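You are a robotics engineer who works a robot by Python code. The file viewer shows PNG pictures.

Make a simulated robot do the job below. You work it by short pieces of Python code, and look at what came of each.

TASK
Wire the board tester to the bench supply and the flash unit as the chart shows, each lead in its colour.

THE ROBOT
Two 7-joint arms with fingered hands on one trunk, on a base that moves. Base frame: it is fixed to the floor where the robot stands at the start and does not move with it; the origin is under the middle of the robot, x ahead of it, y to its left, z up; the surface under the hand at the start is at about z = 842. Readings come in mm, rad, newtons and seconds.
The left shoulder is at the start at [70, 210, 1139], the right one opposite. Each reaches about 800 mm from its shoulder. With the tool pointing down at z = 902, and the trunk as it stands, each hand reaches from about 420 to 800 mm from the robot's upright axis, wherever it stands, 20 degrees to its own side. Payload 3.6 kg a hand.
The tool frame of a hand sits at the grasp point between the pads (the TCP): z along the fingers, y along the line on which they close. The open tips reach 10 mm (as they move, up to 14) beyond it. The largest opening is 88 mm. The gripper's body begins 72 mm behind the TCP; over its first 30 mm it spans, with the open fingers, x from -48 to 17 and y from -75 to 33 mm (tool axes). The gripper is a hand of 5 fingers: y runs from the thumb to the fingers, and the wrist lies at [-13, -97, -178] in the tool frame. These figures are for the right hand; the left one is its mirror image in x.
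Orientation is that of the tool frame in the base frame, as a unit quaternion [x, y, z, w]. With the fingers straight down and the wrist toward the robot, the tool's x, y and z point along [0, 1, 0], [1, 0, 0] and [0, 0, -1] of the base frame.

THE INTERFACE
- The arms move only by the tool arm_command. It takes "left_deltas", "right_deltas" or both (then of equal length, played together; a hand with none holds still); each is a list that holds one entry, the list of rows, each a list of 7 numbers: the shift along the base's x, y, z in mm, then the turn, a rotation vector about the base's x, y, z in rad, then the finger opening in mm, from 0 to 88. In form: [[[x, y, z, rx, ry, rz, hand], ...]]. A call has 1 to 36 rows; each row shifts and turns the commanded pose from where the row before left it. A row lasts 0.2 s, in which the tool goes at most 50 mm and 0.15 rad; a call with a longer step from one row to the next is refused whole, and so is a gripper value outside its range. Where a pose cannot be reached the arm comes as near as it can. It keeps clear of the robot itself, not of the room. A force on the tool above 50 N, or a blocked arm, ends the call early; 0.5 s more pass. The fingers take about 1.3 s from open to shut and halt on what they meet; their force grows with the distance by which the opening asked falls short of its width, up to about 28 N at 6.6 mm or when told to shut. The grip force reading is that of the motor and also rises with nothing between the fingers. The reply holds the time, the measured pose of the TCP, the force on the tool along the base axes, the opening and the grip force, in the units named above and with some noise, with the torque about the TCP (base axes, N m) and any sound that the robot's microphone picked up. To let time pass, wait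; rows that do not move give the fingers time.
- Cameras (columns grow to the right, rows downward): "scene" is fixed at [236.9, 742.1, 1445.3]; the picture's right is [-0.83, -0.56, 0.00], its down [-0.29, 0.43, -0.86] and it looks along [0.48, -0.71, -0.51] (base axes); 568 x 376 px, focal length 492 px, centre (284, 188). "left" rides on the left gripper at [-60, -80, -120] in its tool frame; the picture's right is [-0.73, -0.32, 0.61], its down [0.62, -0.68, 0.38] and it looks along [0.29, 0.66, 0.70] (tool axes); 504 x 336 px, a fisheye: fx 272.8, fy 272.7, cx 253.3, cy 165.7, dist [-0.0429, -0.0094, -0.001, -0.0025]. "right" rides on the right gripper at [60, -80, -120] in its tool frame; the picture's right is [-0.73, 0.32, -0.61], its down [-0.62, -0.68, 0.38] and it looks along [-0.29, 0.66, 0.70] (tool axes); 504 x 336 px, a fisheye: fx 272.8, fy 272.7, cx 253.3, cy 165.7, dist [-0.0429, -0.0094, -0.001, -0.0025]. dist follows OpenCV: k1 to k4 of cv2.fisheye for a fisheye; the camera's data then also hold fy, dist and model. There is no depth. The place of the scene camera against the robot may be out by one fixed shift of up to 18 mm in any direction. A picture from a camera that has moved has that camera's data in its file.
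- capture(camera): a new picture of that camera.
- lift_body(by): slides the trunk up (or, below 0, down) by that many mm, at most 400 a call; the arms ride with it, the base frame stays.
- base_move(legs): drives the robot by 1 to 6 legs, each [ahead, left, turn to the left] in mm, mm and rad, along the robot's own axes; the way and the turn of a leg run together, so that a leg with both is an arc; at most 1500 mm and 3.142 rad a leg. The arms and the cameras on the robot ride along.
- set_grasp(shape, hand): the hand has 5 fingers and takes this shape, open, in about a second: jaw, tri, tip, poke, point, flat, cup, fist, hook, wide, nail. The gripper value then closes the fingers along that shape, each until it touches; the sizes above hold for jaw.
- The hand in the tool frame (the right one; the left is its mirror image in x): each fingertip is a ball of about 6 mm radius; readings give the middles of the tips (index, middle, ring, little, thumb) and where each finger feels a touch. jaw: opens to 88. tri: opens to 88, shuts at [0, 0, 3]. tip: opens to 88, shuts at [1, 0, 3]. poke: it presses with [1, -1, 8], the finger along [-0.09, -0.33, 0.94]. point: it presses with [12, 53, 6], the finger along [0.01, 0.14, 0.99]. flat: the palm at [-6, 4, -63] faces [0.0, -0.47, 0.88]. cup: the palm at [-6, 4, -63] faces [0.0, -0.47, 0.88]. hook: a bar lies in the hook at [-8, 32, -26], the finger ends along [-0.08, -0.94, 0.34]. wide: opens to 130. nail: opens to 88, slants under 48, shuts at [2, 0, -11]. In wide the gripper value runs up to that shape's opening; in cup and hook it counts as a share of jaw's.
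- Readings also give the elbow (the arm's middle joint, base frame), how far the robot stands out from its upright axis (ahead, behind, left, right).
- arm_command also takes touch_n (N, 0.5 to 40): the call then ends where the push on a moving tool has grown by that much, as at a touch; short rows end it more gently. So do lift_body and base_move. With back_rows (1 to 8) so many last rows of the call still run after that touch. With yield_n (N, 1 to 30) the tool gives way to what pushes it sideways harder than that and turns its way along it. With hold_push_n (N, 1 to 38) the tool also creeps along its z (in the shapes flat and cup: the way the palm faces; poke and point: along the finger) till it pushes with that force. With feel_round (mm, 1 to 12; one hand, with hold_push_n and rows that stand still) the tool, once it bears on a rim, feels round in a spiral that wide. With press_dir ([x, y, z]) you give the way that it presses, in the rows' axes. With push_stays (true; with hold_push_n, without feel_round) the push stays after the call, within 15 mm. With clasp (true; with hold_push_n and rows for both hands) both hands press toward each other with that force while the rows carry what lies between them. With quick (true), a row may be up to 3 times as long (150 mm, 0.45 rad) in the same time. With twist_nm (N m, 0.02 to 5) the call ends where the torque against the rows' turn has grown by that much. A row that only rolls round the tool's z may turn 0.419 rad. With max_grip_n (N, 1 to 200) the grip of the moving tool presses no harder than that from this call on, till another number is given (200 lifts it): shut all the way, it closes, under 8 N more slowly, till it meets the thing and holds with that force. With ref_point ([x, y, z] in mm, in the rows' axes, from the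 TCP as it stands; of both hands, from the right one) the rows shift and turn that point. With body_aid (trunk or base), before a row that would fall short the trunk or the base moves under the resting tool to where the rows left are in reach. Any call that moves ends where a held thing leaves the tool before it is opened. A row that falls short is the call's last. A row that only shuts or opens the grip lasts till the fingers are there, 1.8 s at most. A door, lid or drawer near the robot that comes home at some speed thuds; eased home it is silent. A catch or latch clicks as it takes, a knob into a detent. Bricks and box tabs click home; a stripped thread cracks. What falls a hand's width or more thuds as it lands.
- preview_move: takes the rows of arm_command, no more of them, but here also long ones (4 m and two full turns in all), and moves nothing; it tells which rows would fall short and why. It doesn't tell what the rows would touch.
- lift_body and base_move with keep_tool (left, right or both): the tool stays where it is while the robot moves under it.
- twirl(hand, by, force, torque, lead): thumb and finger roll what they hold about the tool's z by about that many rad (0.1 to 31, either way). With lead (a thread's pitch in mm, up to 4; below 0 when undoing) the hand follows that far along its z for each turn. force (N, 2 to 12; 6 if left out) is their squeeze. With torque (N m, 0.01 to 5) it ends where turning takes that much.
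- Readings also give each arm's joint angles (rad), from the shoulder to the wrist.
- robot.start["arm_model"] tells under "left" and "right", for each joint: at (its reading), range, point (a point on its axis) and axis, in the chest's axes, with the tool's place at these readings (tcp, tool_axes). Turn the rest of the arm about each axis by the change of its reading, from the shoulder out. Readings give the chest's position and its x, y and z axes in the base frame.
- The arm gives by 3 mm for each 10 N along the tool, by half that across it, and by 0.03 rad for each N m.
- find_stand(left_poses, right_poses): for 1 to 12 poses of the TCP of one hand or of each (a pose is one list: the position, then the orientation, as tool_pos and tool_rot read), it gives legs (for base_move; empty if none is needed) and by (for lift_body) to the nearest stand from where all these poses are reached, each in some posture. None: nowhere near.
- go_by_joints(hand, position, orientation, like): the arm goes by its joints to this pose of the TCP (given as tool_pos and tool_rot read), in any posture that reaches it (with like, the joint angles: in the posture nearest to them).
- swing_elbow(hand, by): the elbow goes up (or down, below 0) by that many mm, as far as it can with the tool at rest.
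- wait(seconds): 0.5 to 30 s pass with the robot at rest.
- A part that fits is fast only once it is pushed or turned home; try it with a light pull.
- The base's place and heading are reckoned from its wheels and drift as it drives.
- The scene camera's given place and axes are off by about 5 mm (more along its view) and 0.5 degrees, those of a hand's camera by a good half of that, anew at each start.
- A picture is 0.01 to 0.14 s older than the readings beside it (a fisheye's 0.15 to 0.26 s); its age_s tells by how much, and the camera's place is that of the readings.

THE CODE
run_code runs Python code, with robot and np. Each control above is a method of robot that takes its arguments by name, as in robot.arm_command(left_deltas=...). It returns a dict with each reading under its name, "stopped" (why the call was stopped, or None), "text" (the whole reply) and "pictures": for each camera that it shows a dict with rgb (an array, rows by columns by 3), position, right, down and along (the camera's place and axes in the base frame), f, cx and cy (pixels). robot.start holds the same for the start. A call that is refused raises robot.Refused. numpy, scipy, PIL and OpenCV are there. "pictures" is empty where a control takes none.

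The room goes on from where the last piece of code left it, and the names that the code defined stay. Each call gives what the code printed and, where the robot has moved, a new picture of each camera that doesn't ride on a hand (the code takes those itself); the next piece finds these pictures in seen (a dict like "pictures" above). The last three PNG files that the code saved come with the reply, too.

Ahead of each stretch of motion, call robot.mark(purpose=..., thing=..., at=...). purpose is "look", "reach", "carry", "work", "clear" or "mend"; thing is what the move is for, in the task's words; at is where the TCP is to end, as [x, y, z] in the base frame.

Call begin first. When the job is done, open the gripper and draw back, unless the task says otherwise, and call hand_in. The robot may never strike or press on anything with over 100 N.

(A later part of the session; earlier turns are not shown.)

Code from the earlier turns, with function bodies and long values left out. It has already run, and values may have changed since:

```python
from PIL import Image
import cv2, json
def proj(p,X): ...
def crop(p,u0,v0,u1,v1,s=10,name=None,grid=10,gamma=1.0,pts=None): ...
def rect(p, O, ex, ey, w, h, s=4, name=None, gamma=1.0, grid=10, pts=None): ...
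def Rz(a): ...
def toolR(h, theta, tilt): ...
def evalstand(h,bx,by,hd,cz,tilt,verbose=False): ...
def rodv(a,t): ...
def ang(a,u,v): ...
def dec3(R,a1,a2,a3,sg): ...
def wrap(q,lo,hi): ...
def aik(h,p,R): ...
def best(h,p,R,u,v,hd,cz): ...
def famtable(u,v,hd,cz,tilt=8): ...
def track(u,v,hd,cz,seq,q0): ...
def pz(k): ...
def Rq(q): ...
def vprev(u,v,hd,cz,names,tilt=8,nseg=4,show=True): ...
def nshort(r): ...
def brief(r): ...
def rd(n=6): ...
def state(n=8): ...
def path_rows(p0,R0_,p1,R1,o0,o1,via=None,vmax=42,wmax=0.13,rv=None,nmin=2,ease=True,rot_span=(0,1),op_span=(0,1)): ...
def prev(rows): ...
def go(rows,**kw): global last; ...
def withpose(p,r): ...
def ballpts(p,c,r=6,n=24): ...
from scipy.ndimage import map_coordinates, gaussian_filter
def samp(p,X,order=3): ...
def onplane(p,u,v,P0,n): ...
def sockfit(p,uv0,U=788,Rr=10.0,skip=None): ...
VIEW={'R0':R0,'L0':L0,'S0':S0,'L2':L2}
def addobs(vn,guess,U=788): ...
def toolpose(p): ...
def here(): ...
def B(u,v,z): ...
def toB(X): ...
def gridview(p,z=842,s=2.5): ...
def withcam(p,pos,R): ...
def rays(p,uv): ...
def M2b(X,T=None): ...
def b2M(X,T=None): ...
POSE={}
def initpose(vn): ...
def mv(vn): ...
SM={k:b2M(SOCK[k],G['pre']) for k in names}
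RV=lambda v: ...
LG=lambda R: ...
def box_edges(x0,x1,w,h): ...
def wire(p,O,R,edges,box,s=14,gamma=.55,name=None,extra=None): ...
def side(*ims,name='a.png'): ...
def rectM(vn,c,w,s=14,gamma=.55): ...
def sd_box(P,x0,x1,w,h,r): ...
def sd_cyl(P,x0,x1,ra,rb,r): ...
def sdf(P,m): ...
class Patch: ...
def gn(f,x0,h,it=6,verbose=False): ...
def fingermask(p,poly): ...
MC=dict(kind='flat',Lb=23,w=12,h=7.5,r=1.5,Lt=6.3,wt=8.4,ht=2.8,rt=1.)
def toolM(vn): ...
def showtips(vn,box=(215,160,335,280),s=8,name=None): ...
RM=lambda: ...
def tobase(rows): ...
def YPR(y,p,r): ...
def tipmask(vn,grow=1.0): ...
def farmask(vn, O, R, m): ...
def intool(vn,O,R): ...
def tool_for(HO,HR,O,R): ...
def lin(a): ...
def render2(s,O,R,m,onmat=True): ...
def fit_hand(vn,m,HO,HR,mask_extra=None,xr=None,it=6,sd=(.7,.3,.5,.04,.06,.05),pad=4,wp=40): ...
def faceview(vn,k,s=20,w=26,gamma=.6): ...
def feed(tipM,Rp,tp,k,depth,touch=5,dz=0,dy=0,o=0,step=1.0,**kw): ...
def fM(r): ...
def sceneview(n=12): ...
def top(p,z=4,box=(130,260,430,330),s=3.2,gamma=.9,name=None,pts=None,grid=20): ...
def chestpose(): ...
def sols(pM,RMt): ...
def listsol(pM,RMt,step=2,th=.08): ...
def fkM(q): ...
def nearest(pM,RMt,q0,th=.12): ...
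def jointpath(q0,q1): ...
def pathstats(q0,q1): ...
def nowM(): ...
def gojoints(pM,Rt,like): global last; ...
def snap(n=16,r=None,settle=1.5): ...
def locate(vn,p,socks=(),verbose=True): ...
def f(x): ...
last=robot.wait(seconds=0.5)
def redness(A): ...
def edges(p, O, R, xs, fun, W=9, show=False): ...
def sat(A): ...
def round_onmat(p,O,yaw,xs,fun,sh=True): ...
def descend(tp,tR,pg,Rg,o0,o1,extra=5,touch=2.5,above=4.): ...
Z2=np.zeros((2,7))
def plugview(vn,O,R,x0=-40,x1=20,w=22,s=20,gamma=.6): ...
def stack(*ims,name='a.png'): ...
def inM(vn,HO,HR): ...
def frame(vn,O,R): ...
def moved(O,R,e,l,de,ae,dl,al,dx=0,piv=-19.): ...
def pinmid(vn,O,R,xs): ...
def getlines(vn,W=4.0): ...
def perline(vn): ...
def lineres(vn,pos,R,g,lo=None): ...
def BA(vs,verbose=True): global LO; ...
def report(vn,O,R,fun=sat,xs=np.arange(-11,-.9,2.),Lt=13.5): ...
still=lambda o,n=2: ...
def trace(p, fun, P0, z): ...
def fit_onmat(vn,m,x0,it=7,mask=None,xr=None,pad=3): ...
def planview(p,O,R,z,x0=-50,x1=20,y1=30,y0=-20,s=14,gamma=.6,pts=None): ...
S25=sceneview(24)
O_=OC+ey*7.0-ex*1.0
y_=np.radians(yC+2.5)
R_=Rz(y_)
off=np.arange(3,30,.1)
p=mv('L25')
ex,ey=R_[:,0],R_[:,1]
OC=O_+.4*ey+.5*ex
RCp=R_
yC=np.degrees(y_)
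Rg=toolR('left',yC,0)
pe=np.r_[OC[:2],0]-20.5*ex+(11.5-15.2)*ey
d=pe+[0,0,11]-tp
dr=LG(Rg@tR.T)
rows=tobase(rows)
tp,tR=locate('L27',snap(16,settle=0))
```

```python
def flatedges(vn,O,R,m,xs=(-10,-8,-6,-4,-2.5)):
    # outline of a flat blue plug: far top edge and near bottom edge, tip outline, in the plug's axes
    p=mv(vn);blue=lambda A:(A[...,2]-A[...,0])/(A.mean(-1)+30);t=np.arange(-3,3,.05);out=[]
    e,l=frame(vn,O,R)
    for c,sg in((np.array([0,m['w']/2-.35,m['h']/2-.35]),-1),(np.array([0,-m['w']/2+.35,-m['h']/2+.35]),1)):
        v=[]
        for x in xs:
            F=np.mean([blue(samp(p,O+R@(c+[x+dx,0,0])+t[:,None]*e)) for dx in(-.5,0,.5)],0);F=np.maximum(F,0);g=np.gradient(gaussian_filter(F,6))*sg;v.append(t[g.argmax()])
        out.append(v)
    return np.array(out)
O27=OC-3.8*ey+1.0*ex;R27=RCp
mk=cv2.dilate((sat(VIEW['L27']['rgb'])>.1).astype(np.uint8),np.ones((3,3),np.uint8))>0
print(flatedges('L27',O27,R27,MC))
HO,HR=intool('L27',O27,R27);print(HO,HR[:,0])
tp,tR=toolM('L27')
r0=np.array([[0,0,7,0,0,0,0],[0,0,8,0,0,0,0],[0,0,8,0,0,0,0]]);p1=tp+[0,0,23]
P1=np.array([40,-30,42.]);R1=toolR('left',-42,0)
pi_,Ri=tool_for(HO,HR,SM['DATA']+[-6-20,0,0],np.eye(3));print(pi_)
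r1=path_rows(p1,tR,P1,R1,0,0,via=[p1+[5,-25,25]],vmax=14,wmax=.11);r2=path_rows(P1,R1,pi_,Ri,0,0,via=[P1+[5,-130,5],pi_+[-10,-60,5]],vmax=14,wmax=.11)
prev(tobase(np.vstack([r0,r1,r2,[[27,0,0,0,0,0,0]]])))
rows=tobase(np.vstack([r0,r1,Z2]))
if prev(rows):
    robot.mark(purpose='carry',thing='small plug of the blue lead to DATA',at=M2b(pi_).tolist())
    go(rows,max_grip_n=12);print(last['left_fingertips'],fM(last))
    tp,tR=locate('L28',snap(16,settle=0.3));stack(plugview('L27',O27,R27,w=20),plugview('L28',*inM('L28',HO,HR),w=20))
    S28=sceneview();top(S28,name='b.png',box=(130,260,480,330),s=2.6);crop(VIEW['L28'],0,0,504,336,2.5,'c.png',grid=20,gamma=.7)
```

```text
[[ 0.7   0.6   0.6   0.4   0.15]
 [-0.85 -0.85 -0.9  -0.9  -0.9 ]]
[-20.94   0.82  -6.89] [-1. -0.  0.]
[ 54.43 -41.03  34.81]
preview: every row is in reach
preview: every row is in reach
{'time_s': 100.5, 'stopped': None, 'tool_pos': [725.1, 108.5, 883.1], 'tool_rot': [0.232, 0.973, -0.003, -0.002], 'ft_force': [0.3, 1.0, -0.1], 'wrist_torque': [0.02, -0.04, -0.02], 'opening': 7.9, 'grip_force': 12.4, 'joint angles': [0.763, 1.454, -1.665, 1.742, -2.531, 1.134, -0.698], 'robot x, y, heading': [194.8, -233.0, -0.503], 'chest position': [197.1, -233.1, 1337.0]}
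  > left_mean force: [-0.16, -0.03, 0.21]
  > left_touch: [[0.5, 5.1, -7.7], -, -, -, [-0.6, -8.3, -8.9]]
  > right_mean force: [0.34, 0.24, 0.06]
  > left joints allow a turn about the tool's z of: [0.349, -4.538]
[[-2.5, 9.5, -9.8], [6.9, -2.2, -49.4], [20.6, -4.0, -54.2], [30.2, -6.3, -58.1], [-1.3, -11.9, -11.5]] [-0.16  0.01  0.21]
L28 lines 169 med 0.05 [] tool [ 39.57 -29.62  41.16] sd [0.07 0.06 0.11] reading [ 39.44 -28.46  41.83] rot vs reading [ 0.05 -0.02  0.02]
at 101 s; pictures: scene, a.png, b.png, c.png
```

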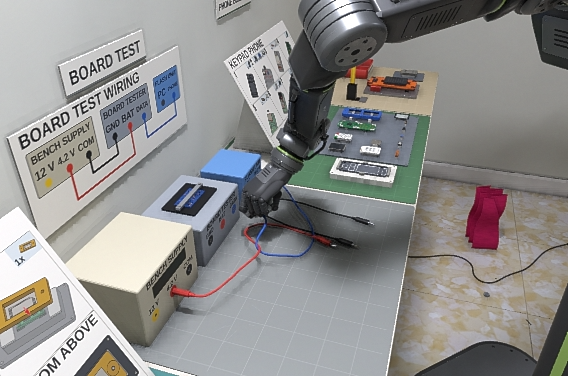

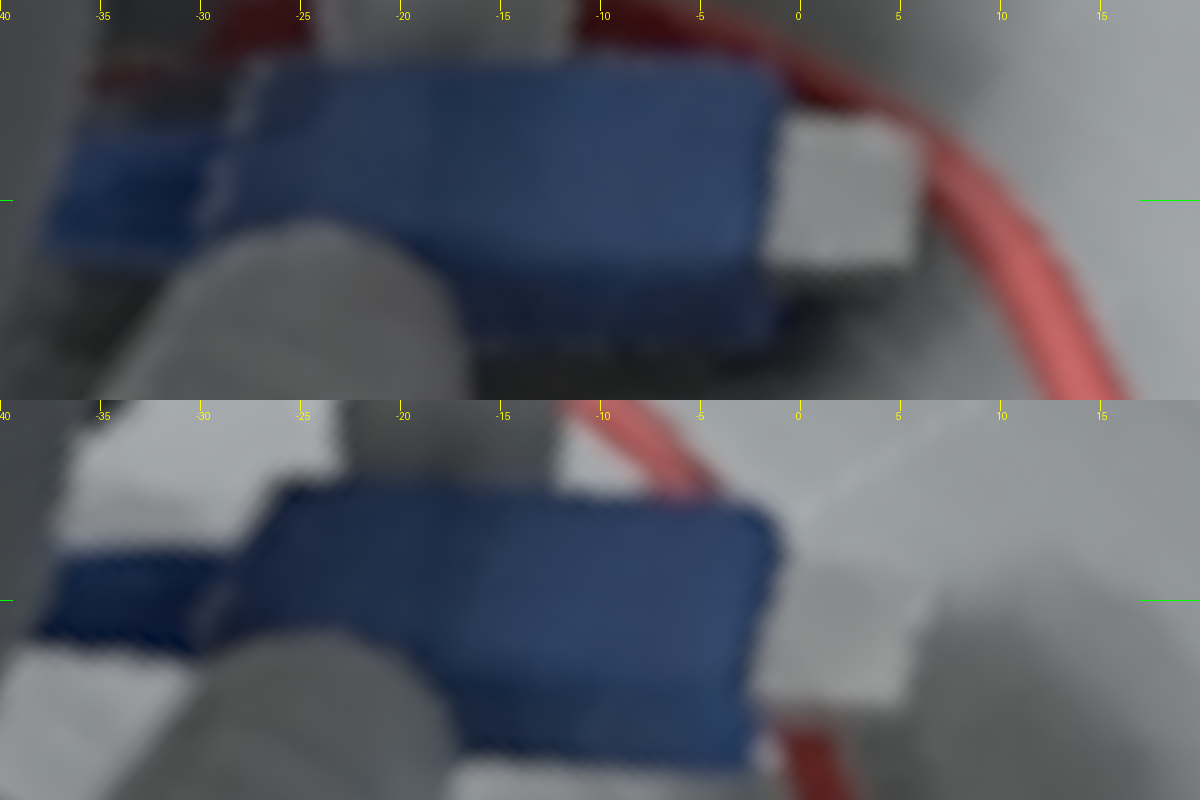

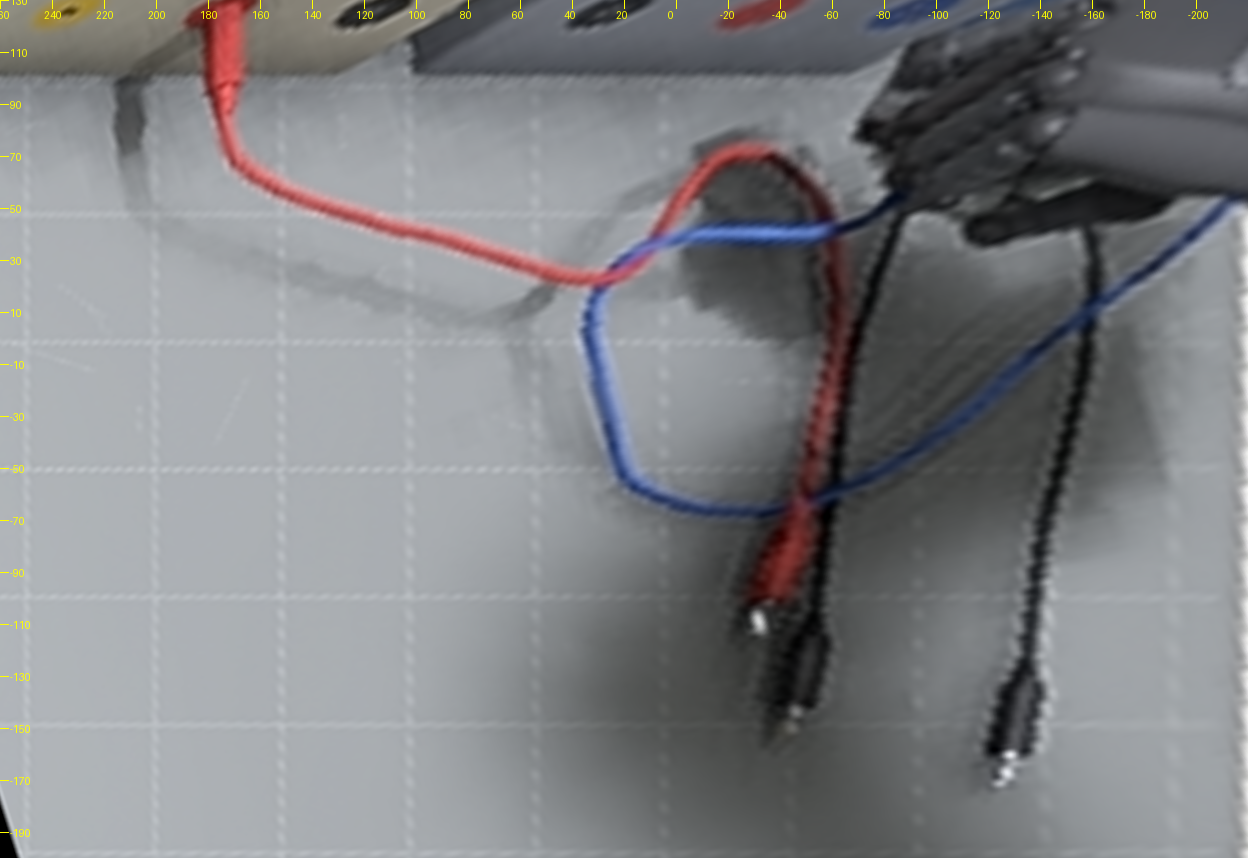

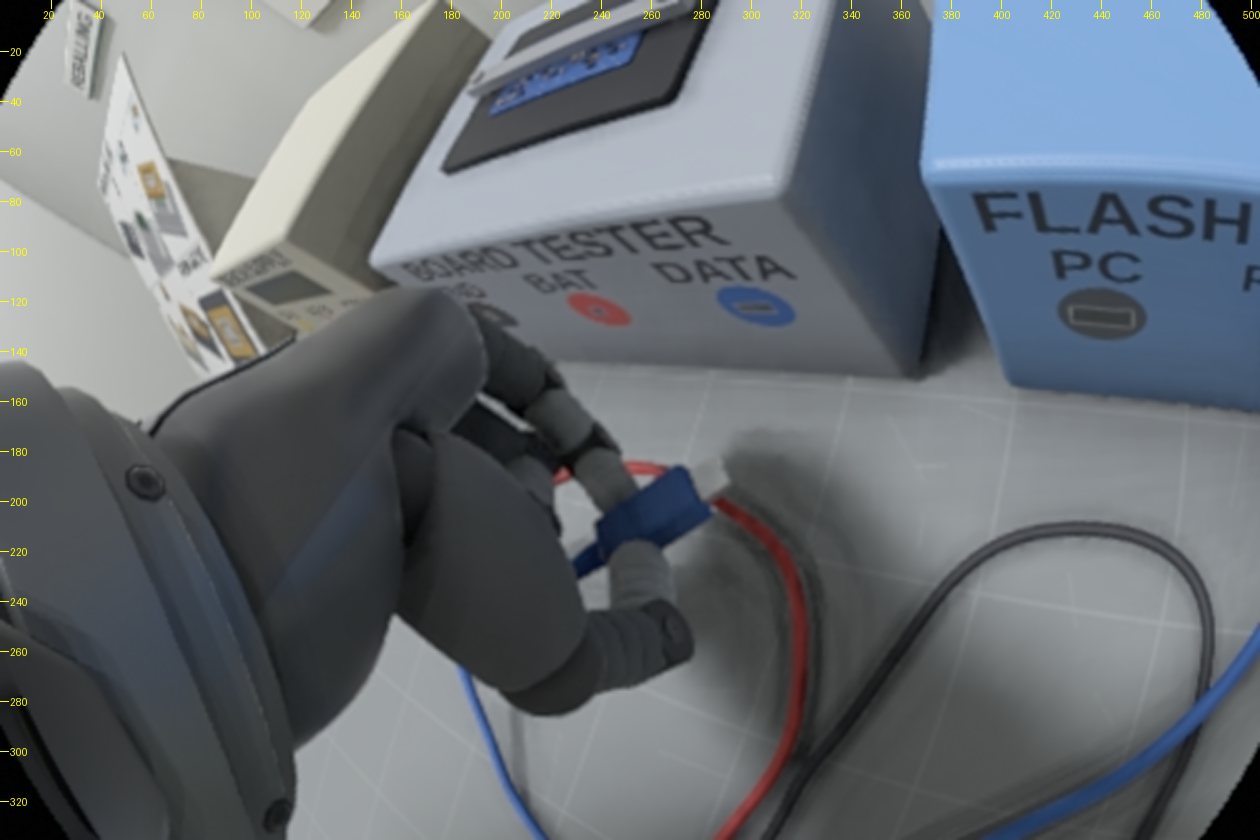

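```python
HO28,HR28=HO,HR
r2=path_rows(tp,tR,pi_+[0,1,0],toolR('left',3,0),0,0,via=[tp+[5,-110,3],pi_+[-8,-70,5]],vmax=14,wmax=.11,rot_span=(.25,1))
rows=tobase(np.vstack([r2,still(0,3)]))
if prev(rows):
    go(rows);print(last['left_fingertips'],fM(last))
    tp,tR=locate('L29',snap(24,settle=0.3));stack(plugview('L27',O27,R27,w=20),plugview('L29',*inM('L29',HO,HR),w=20))
    S29=sceneview(30);top(S29,name='b.png',box=(130,260,480,330),s=2.6);side(crop(VIEW['L29'],120,60,420,336,3,grid=20,gamma=.7),crop(S29,220,185,280,245,13,gamma=.7),name='c.png')
```

```text
preview: every row is in reach
{'time_s': 104.3, 'stopped': None, 'tool_pos': [742.5, 101.1, 876.5], 'tool_rot': [-0.161, 0.987, 0.002, 0.002], 'ft_force': [-0.4, 0.0, 0.5], 'wrist_torque': [-0.02, -0.03, -0.01], 'opening': 8.0, 'grip_force': 12.1, 'joint angles': [0.979, 1.236, -1.775, 1.377, -1.974, 1.368, -0.384], 'robot x, y, heading': [194.8, -233.0, -0.503], 'chest position': [197.3, -232.8, 1338.7]}
  > left_mean force: [-0.05, 0.16, -0.47]
  > left_touch: [[-1.3, 5.0, -8.6], -, -, -, [-2.4, -8.5, -9.2]]
  > right_mean force: [0.03, -0.01, 0.03]
  > left joints allow a turn about the tool's z of: [1.222, -1.222]
[[-2.5, 9.5, -9.8], [6.9, -2.2, -49.4], [22.3, -4.3, -55.0], [31.1, -5.4, -58.7], [-2.9, -11.6, -11.5]] [-0.01  0.17 -0.47]
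L29 lines 195 med 0.06 [] tool [ 54.74 -40.22  35.18] sd [0.09 0.09 0.15] reading [ 54.23 -40.24  35.23] rot vs reading [-0.    0.    0.01]
at 104 s; pictures: scene, a.png, b.png, c.png
```

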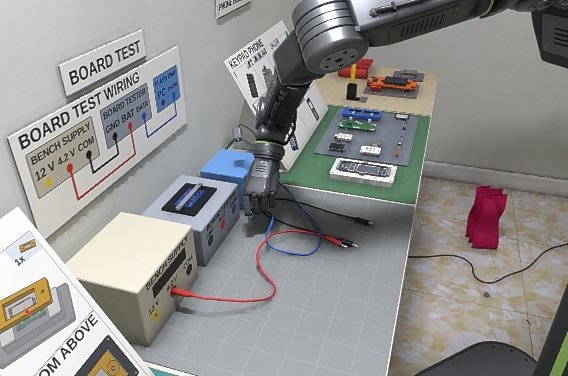

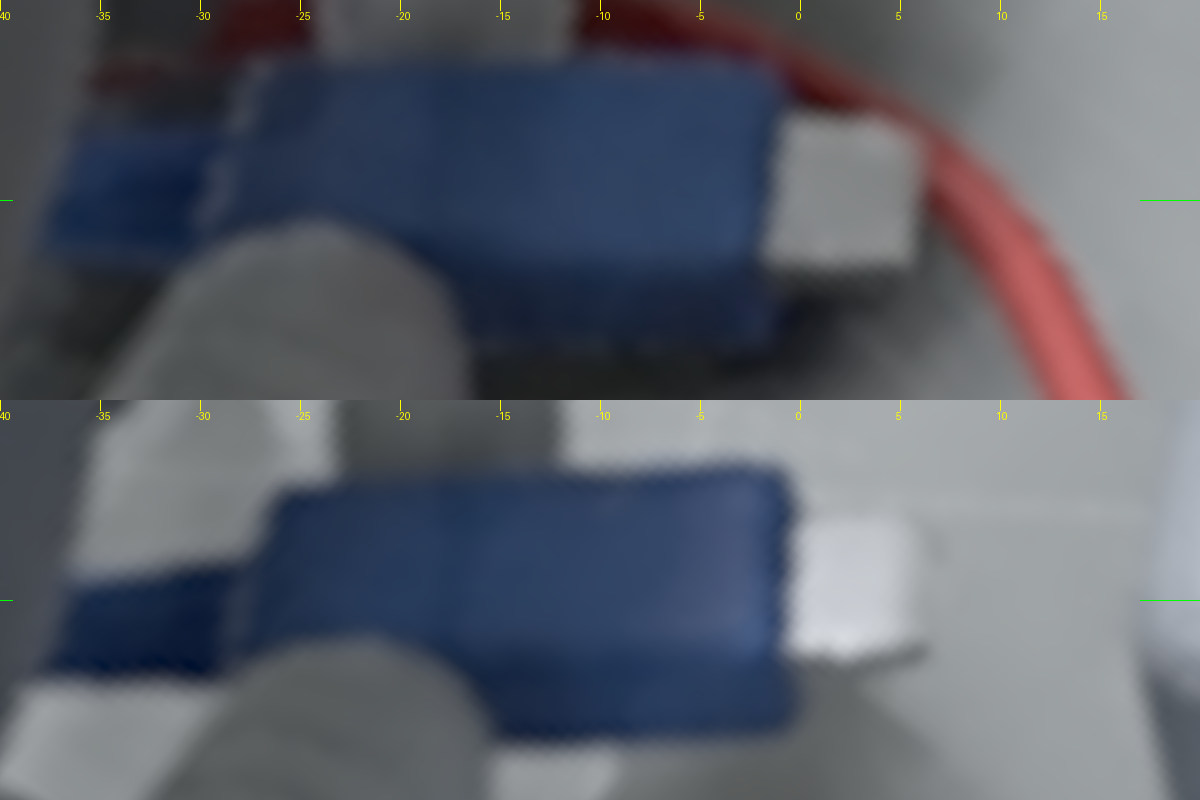

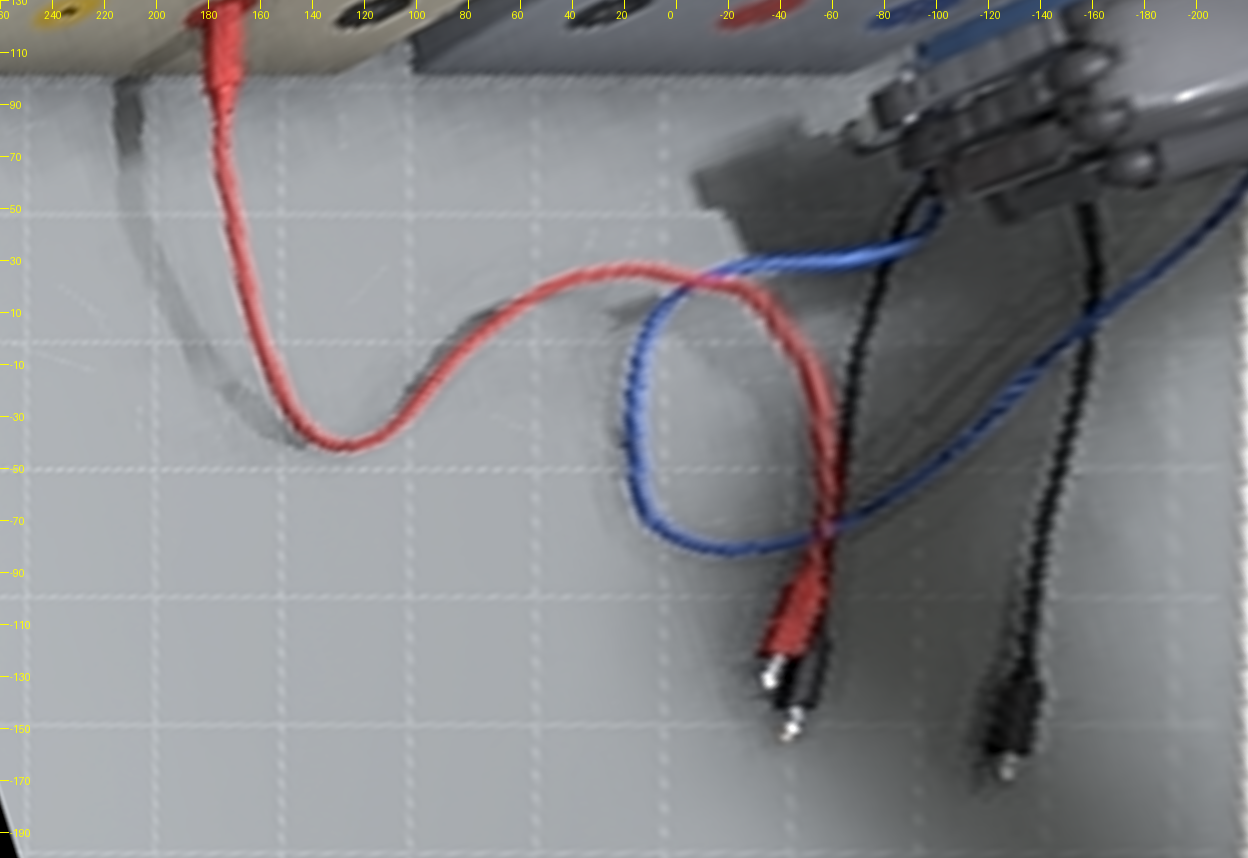

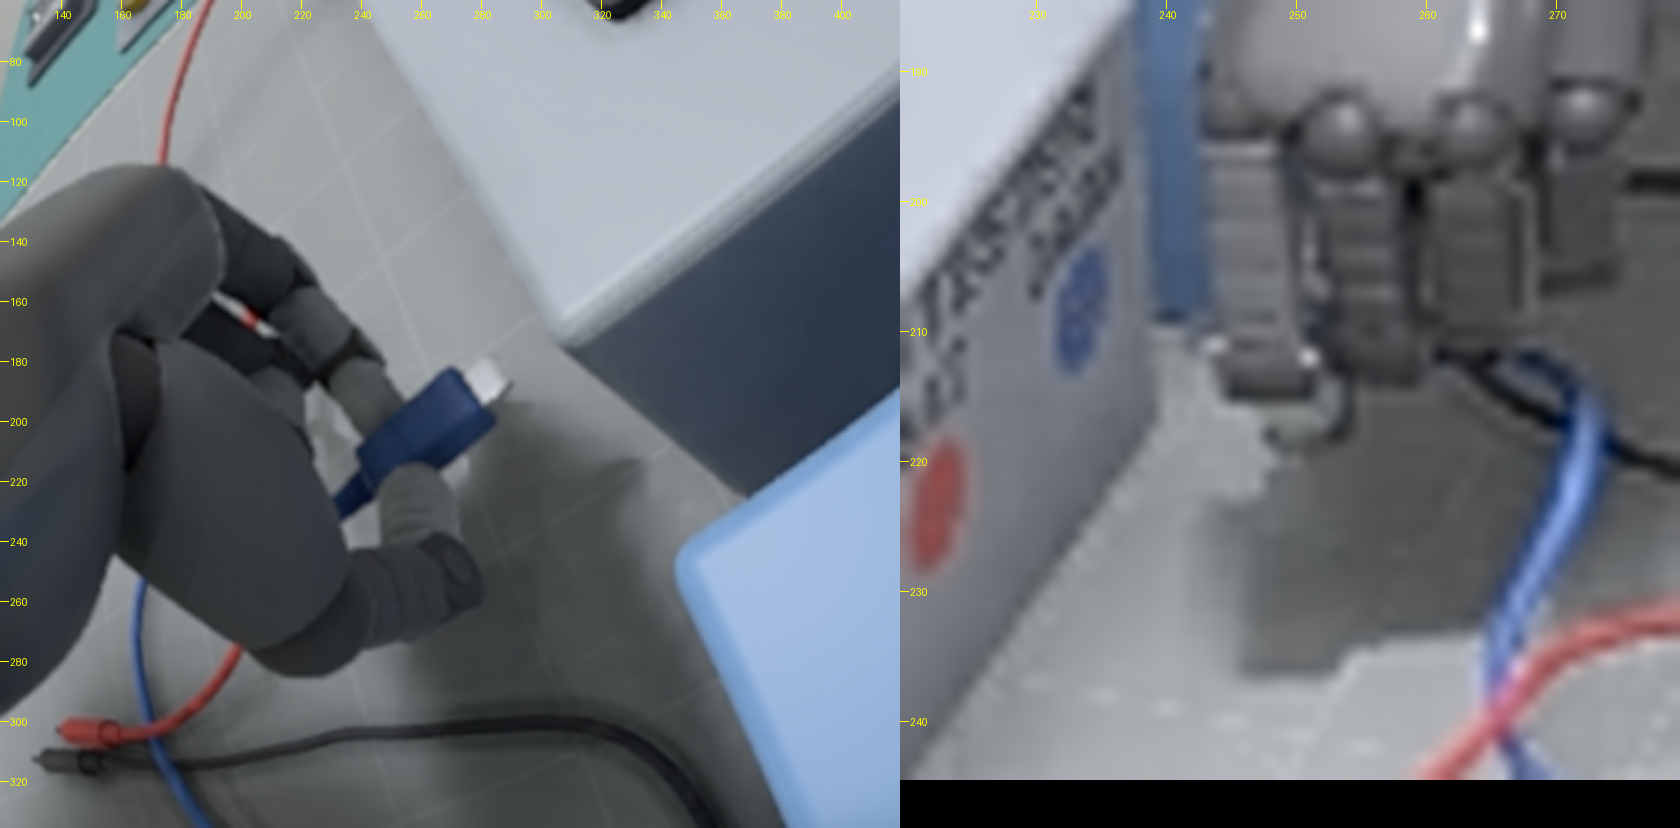

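```python
import inspect
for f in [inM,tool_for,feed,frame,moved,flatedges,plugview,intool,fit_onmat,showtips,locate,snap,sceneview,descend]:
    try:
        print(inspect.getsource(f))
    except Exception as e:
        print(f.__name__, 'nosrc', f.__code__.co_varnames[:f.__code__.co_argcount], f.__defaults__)
print(HO,HR,tp,tR)
print(MC)
```

```text
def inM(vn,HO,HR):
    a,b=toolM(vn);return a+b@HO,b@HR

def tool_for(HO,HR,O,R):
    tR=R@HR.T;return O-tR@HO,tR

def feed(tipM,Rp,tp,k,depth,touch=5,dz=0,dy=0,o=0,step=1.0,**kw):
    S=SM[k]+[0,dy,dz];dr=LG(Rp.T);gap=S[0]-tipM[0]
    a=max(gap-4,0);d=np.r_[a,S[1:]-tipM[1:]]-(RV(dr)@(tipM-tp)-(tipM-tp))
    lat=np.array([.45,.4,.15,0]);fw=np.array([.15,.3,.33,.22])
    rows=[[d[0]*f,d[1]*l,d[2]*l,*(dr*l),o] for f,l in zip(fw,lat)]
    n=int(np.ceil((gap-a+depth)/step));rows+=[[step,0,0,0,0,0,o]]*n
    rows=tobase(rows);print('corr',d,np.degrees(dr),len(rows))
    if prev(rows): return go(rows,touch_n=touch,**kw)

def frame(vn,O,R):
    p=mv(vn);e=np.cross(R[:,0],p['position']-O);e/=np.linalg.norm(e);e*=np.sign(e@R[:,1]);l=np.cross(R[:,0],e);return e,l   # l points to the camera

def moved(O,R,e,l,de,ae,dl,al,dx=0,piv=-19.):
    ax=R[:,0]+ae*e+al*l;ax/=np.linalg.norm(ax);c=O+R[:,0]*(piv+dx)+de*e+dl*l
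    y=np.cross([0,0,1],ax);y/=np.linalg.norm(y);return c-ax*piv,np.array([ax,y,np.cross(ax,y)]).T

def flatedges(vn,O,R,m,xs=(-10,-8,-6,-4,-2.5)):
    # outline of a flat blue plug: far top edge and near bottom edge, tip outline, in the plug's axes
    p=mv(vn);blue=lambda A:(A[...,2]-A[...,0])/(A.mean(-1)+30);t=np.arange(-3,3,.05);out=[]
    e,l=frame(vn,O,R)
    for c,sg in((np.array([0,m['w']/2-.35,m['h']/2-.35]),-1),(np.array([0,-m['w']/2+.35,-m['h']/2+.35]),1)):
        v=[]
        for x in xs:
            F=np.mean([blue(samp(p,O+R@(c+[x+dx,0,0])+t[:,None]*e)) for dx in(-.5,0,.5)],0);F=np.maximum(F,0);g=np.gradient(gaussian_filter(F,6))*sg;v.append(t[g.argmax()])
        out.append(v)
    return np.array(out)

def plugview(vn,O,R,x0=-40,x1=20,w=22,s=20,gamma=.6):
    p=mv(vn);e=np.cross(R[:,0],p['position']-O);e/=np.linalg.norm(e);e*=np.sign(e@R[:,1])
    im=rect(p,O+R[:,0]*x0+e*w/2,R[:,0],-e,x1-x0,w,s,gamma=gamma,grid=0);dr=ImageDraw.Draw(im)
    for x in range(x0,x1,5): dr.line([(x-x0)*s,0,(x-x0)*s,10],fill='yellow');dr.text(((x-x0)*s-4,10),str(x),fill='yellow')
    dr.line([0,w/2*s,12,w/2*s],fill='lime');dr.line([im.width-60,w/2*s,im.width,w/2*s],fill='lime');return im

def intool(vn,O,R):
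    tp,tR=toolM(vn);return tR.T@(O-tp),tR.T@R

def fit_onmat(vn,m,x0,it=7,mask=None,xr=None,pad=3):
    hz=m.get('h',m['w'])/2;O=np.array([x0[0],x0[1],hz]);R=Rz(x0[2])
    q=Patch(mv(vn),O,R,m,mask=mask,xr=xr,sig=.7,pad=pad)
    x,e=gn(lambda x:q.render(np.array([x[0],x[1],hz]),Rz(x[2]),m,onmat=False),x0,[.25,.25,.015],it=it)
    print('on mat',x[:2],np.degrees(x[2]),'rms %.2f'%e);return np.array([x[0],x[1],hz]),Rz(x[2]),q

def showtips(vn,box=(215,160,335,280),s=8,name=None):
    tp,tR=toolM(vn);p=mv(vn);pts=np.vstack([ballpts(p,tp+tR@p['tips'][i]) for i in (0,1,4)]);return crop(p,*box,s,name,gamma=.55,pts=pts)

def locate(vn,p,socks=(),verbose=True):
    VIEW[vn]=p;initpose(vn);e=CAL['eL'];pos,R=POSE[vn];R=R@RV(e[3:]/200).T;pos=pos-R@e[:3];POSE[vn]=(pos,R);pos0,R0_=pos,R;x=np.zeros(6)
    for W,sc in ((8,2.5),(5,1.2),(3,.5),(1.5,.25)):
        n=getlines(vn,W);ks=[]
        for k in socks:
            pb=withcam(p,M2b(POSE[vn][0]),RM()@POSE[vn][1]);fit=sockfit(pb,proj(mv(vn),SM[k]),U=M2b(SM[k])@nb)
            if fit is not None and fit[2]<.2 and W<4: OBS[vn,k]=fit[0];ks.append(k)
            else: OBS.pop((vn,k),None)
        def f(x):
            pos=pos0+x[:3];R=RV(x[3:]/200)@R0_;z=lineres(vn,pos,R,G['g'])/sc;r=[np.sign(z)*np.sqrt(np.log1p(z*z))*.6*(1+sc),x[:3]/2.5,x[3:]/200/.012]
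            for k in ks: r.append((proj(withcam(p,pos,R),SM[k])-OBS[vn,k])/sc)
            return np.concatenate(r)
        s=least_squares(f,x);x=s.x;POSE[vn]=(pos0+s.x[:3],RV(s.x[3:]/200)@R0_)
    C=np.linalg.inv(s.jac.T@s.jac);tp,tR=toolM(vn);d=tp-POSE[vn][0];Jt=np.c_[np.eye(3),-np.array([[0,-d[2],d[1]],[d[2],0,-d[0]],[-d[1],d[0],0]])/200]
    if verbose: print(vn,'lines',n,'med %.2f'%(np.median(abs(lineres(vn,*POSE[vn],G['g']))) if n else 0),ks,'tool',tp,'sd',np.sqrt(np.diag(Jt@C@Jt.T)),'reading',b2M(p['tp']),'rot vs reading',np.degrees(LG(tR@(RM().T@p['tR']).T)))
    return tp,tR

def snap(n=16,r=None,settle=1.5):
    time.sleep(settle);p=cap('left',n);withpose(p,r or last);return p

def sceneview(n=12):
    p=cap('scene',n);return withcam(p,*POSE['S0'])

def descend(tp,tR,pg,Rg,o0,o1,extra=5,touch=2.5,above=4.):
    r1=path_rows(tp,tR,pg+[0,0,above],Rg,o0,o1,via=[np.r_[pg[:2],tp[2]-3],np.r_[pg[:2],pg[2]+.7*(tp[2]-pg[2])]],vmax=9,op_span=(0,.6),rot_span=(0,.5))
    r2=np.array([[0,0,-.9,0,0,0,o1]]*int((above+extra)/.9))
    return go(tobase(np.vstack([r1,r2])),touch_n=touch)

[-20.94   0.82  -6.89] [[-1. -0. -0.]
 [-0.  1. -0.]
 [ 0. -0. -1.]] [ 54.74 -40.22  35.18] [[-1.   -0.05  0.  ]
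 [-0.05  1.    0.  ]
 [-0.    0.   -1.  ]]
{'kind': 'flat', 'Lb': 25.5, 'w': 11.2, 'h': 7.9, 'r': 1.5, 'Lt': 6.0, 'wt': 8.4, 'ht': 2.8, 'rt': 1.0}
at 104 s; pictures: none, as the robot has not moved
```

```python
O,R=inM('L29',HO,HR)
print(O,R, O+R@[6,0,0])
a=plugview('L27',O27,R27);b=plugview('L29',O,R)
stack([a,b],'a.png') if 'name' in inspect.signature(stack).parameters or True else None
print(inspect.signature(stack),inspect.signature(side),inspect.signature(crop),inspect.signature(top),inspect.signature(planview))
Image.fromarray(np.clip(mv('L29')['rgb'],0,255).astype(np.uint8)).resize((1260,840),Image.LANCZOS).save('b.png')
Image.fromarray(np.clip(S29['rgb'],0,255).astype(np.uint8)).resize((1420,940),Image.LANCZOS).save('c.png')
```

```text
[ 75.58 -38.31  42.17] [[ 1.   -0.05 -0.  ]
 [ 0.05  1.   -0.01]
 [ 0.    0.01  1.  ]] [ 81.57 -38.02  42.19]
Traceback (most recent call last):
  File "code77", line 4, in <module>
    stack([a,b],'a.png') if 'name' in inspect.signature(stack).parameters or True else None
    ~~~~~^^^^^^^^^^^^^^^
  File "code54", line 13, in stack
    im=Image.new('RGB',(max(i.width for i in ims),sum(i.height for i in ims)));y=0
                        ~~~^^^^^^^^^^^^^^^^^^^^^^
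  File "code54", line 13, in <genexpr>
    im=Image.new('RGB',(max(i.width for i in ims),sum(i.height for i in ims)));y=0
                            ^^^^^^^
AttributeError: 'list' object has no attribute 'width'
at 104 s; pictures: none, as the robot has not moved
```

```python
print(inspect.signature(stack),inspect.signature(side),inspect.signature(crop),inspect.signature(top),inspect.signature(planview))
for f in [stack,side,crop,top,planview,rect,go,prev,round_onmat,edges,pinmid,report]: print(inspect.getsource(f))
stack(a,b).save('a.png')
Image.fromarray(np.clip(mv('L29')['rgb'],0,255).astype(np.uint8)).resize((1260,840),Image.LANCZOS).save('b.png')
Image.fromarray(np.clip(S29['rgb'],0,255).astype(np.uint8)).resize((1420,940),Image.LANCZOS).save('c.png')
```

```text
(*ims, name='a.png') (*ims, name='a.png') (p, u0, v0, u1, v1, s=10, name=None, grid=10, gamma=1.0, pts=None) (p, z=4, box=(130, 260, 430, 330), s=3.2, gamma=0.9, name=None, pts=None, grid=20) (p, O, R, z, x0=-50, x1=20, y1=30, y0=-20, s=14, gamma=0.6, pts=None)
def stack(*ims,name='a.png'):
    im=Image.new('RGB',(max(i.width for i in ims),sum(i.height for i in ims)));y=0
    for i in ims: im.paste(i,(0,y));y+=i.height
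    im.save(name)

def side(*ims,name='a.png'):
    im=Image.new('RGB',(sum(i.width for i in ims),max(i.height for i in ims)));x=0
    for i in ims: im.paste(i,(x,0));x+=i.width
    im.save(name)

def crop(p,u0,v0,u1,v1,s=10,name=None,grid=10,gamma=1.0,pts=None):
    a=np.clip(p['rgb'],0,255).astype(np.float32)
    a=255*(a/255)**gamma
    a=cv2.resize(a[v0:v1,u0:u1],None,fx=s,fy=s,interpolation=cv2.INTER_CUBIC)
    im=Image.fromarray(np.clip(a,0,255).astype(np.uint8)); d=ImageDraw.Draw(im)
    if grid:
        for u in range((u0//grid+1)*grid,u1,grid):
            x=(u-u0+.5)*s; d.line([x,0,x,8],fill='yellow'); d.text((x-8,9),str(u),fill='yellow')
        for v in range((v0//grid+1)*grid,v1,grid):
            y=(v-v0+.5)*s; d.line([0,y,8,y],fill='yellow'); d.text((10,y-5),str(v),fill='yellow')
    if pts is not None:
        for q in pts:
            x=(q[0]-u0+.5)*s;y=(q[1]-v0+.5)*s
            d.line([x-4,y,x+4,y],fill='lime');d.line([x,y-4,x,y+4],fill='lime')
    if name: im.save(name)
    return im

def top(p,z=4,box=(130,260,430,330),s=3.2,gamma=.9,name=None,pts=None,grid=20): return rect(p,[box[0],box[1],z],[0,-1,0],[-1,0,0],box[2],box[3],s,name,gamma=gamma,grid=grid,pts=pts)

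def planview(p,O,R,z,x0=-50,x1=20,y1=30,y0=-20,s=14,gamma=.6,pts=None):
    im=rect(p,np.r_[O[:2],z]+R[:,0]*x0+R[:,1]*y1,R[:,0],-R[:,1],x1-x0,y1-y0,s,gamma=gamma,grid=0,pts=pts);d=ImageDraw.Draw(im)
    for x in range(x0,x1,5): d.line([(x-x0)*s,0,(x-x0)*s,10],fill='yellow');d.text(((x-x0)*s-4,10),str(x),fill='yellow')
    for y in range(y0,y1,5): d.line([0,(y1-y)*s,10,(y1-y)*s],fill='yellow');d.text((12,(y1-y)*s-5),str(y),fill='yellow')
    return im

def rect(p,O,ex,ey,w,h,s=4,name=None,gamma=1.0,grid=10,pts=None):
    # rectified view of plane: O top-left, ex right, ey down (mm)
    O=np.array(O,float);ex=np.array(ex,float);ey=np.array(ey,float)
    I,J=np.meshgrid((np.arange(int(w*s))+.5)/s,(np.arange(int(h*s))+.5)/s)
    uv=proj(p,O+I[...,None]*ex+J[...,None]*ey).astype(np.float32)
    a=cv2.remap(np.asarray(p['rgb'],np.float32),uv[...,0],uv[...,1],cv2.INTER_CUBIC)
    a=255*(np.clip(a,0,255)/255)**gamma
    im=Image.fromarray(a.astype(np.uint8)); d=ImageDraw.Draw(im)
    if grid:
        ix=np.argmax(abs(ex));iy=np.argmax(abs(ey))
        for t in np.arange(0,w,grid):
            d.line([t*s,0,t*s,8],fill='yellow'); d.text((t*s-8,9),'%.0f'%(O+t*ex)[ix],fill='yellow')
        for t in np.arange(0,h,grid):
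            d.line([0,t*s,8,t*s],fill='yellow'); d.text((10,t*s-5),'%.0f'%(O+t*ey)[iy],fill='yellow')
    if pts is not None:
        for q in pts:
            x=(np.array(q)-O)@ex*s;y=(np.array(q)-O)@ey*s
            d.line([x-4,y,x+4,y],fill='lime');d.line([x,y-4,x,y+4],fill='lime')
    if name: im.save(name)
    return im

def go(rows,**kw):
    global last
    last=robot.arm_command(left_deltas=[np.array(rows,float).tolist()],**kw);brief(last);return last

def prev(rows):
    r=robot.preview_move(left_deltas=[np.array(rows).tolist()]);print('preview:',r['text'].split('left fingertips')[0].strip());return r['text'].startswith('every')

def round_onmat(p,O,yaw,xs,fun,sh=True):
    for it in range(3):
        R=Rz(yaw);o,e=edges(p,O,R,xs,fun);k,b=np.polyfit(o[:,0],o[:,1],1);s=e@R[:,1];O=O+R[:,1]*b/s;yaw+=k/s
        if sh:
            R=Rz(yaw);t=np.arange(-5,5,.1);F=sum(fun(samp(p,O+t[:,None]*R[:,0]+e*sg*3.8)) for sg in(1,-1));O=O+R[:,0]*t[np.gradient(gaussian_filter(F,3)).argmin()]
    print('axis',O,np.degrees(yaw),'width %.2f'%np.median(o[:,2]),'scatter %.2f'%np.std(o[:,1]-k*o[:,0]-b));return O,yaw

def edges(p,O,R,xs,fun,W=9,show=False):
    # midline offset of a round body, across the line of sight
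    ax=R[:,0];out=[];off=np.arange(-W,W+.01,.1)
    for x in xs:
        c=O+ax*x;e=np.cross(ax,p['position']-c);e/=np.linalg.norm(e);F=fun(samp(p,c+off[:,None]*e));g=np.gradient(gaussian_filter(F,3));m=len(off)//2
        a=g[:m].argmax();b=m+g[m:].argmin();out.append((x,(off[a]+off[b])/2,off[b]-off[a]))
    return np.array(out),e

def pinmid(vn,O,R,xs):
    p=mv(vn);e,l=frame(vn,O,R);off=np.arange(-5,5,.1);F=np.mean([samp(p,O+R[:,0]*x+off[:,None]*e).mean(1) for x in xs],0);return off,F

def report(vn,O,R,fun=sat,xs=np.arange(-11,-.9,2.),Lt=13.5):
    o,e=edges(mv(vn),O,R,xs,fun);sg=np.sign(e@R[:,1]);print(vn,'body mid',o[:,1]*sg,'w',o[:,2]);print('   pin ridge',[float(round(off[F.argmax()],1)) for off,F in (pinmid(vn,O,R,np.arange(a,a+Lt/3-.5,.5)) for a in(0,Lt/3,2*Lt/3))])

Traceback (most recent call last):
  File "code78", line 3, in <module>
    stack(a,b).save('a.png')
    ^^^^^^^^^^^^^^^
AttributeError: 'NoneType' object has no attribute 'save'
at 104 s; pictures: a.png
```

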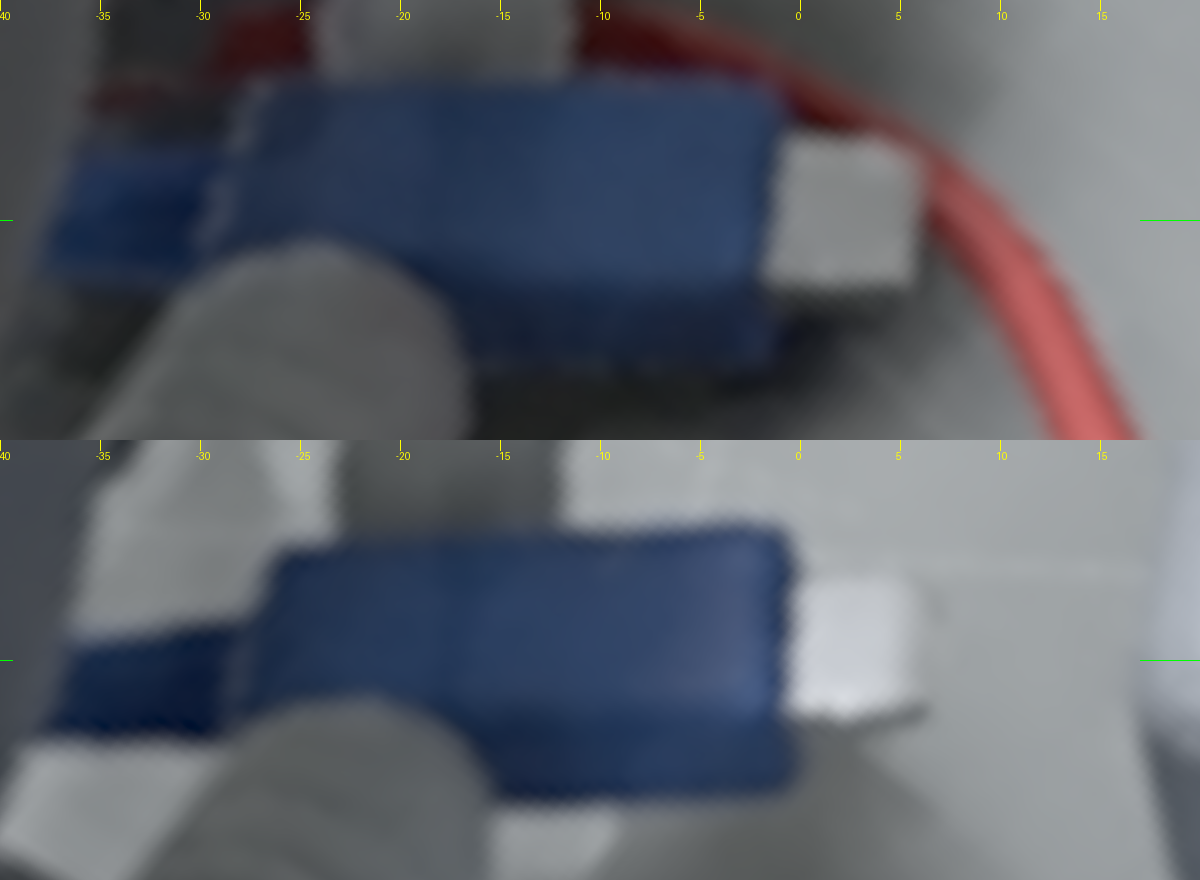

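```python
S29b=sceneview(40)
pts=np.array([proj(S29b,O+R@v) for v in [[6,4.2,1.4],[6,-4.2,1.4],[0,4.2,1.4],[0,-4.2,1.4],[0,5.6,3.95],[0,5.6,-3.95],[0,-5.6,3.95]]]+[proj(S29b,SM['DATA'])])
print(pts)
a=crop(S29b,220,185,280,240,12,gamma=.7);b=crop(S29b,220,185,280,240,12,gamma=.7,pts=pts);side(a,b,name='a.png')
Image.fromarray(np.clip(mv('L29')['rgb'],0,255).astype(np.uint8)).resize((1260,840),Image.LANCZOS).save('b.png')
Image.fromarray(np.clip(S29b['rgb'],0,255).astype(np.uint8)).resize((1420,940),Image.LANCZOS).save('c.png')
print(POSE['S0'][0], POSE['L29'][0])
```

```text
[[241.41 211.  ]
 [242.8  208.76]
 [244.25 211.44]
 [245.62 209.19]
 [243.96 210.75]
 [244.13 214.03]
 [245.79 207.76]
 [233.45 208.47]]
[-253.96  716.6   595.89] [ 119.38 -119.28  157.42]
at 104 s; pictures: a.png, b.png, c.png
```

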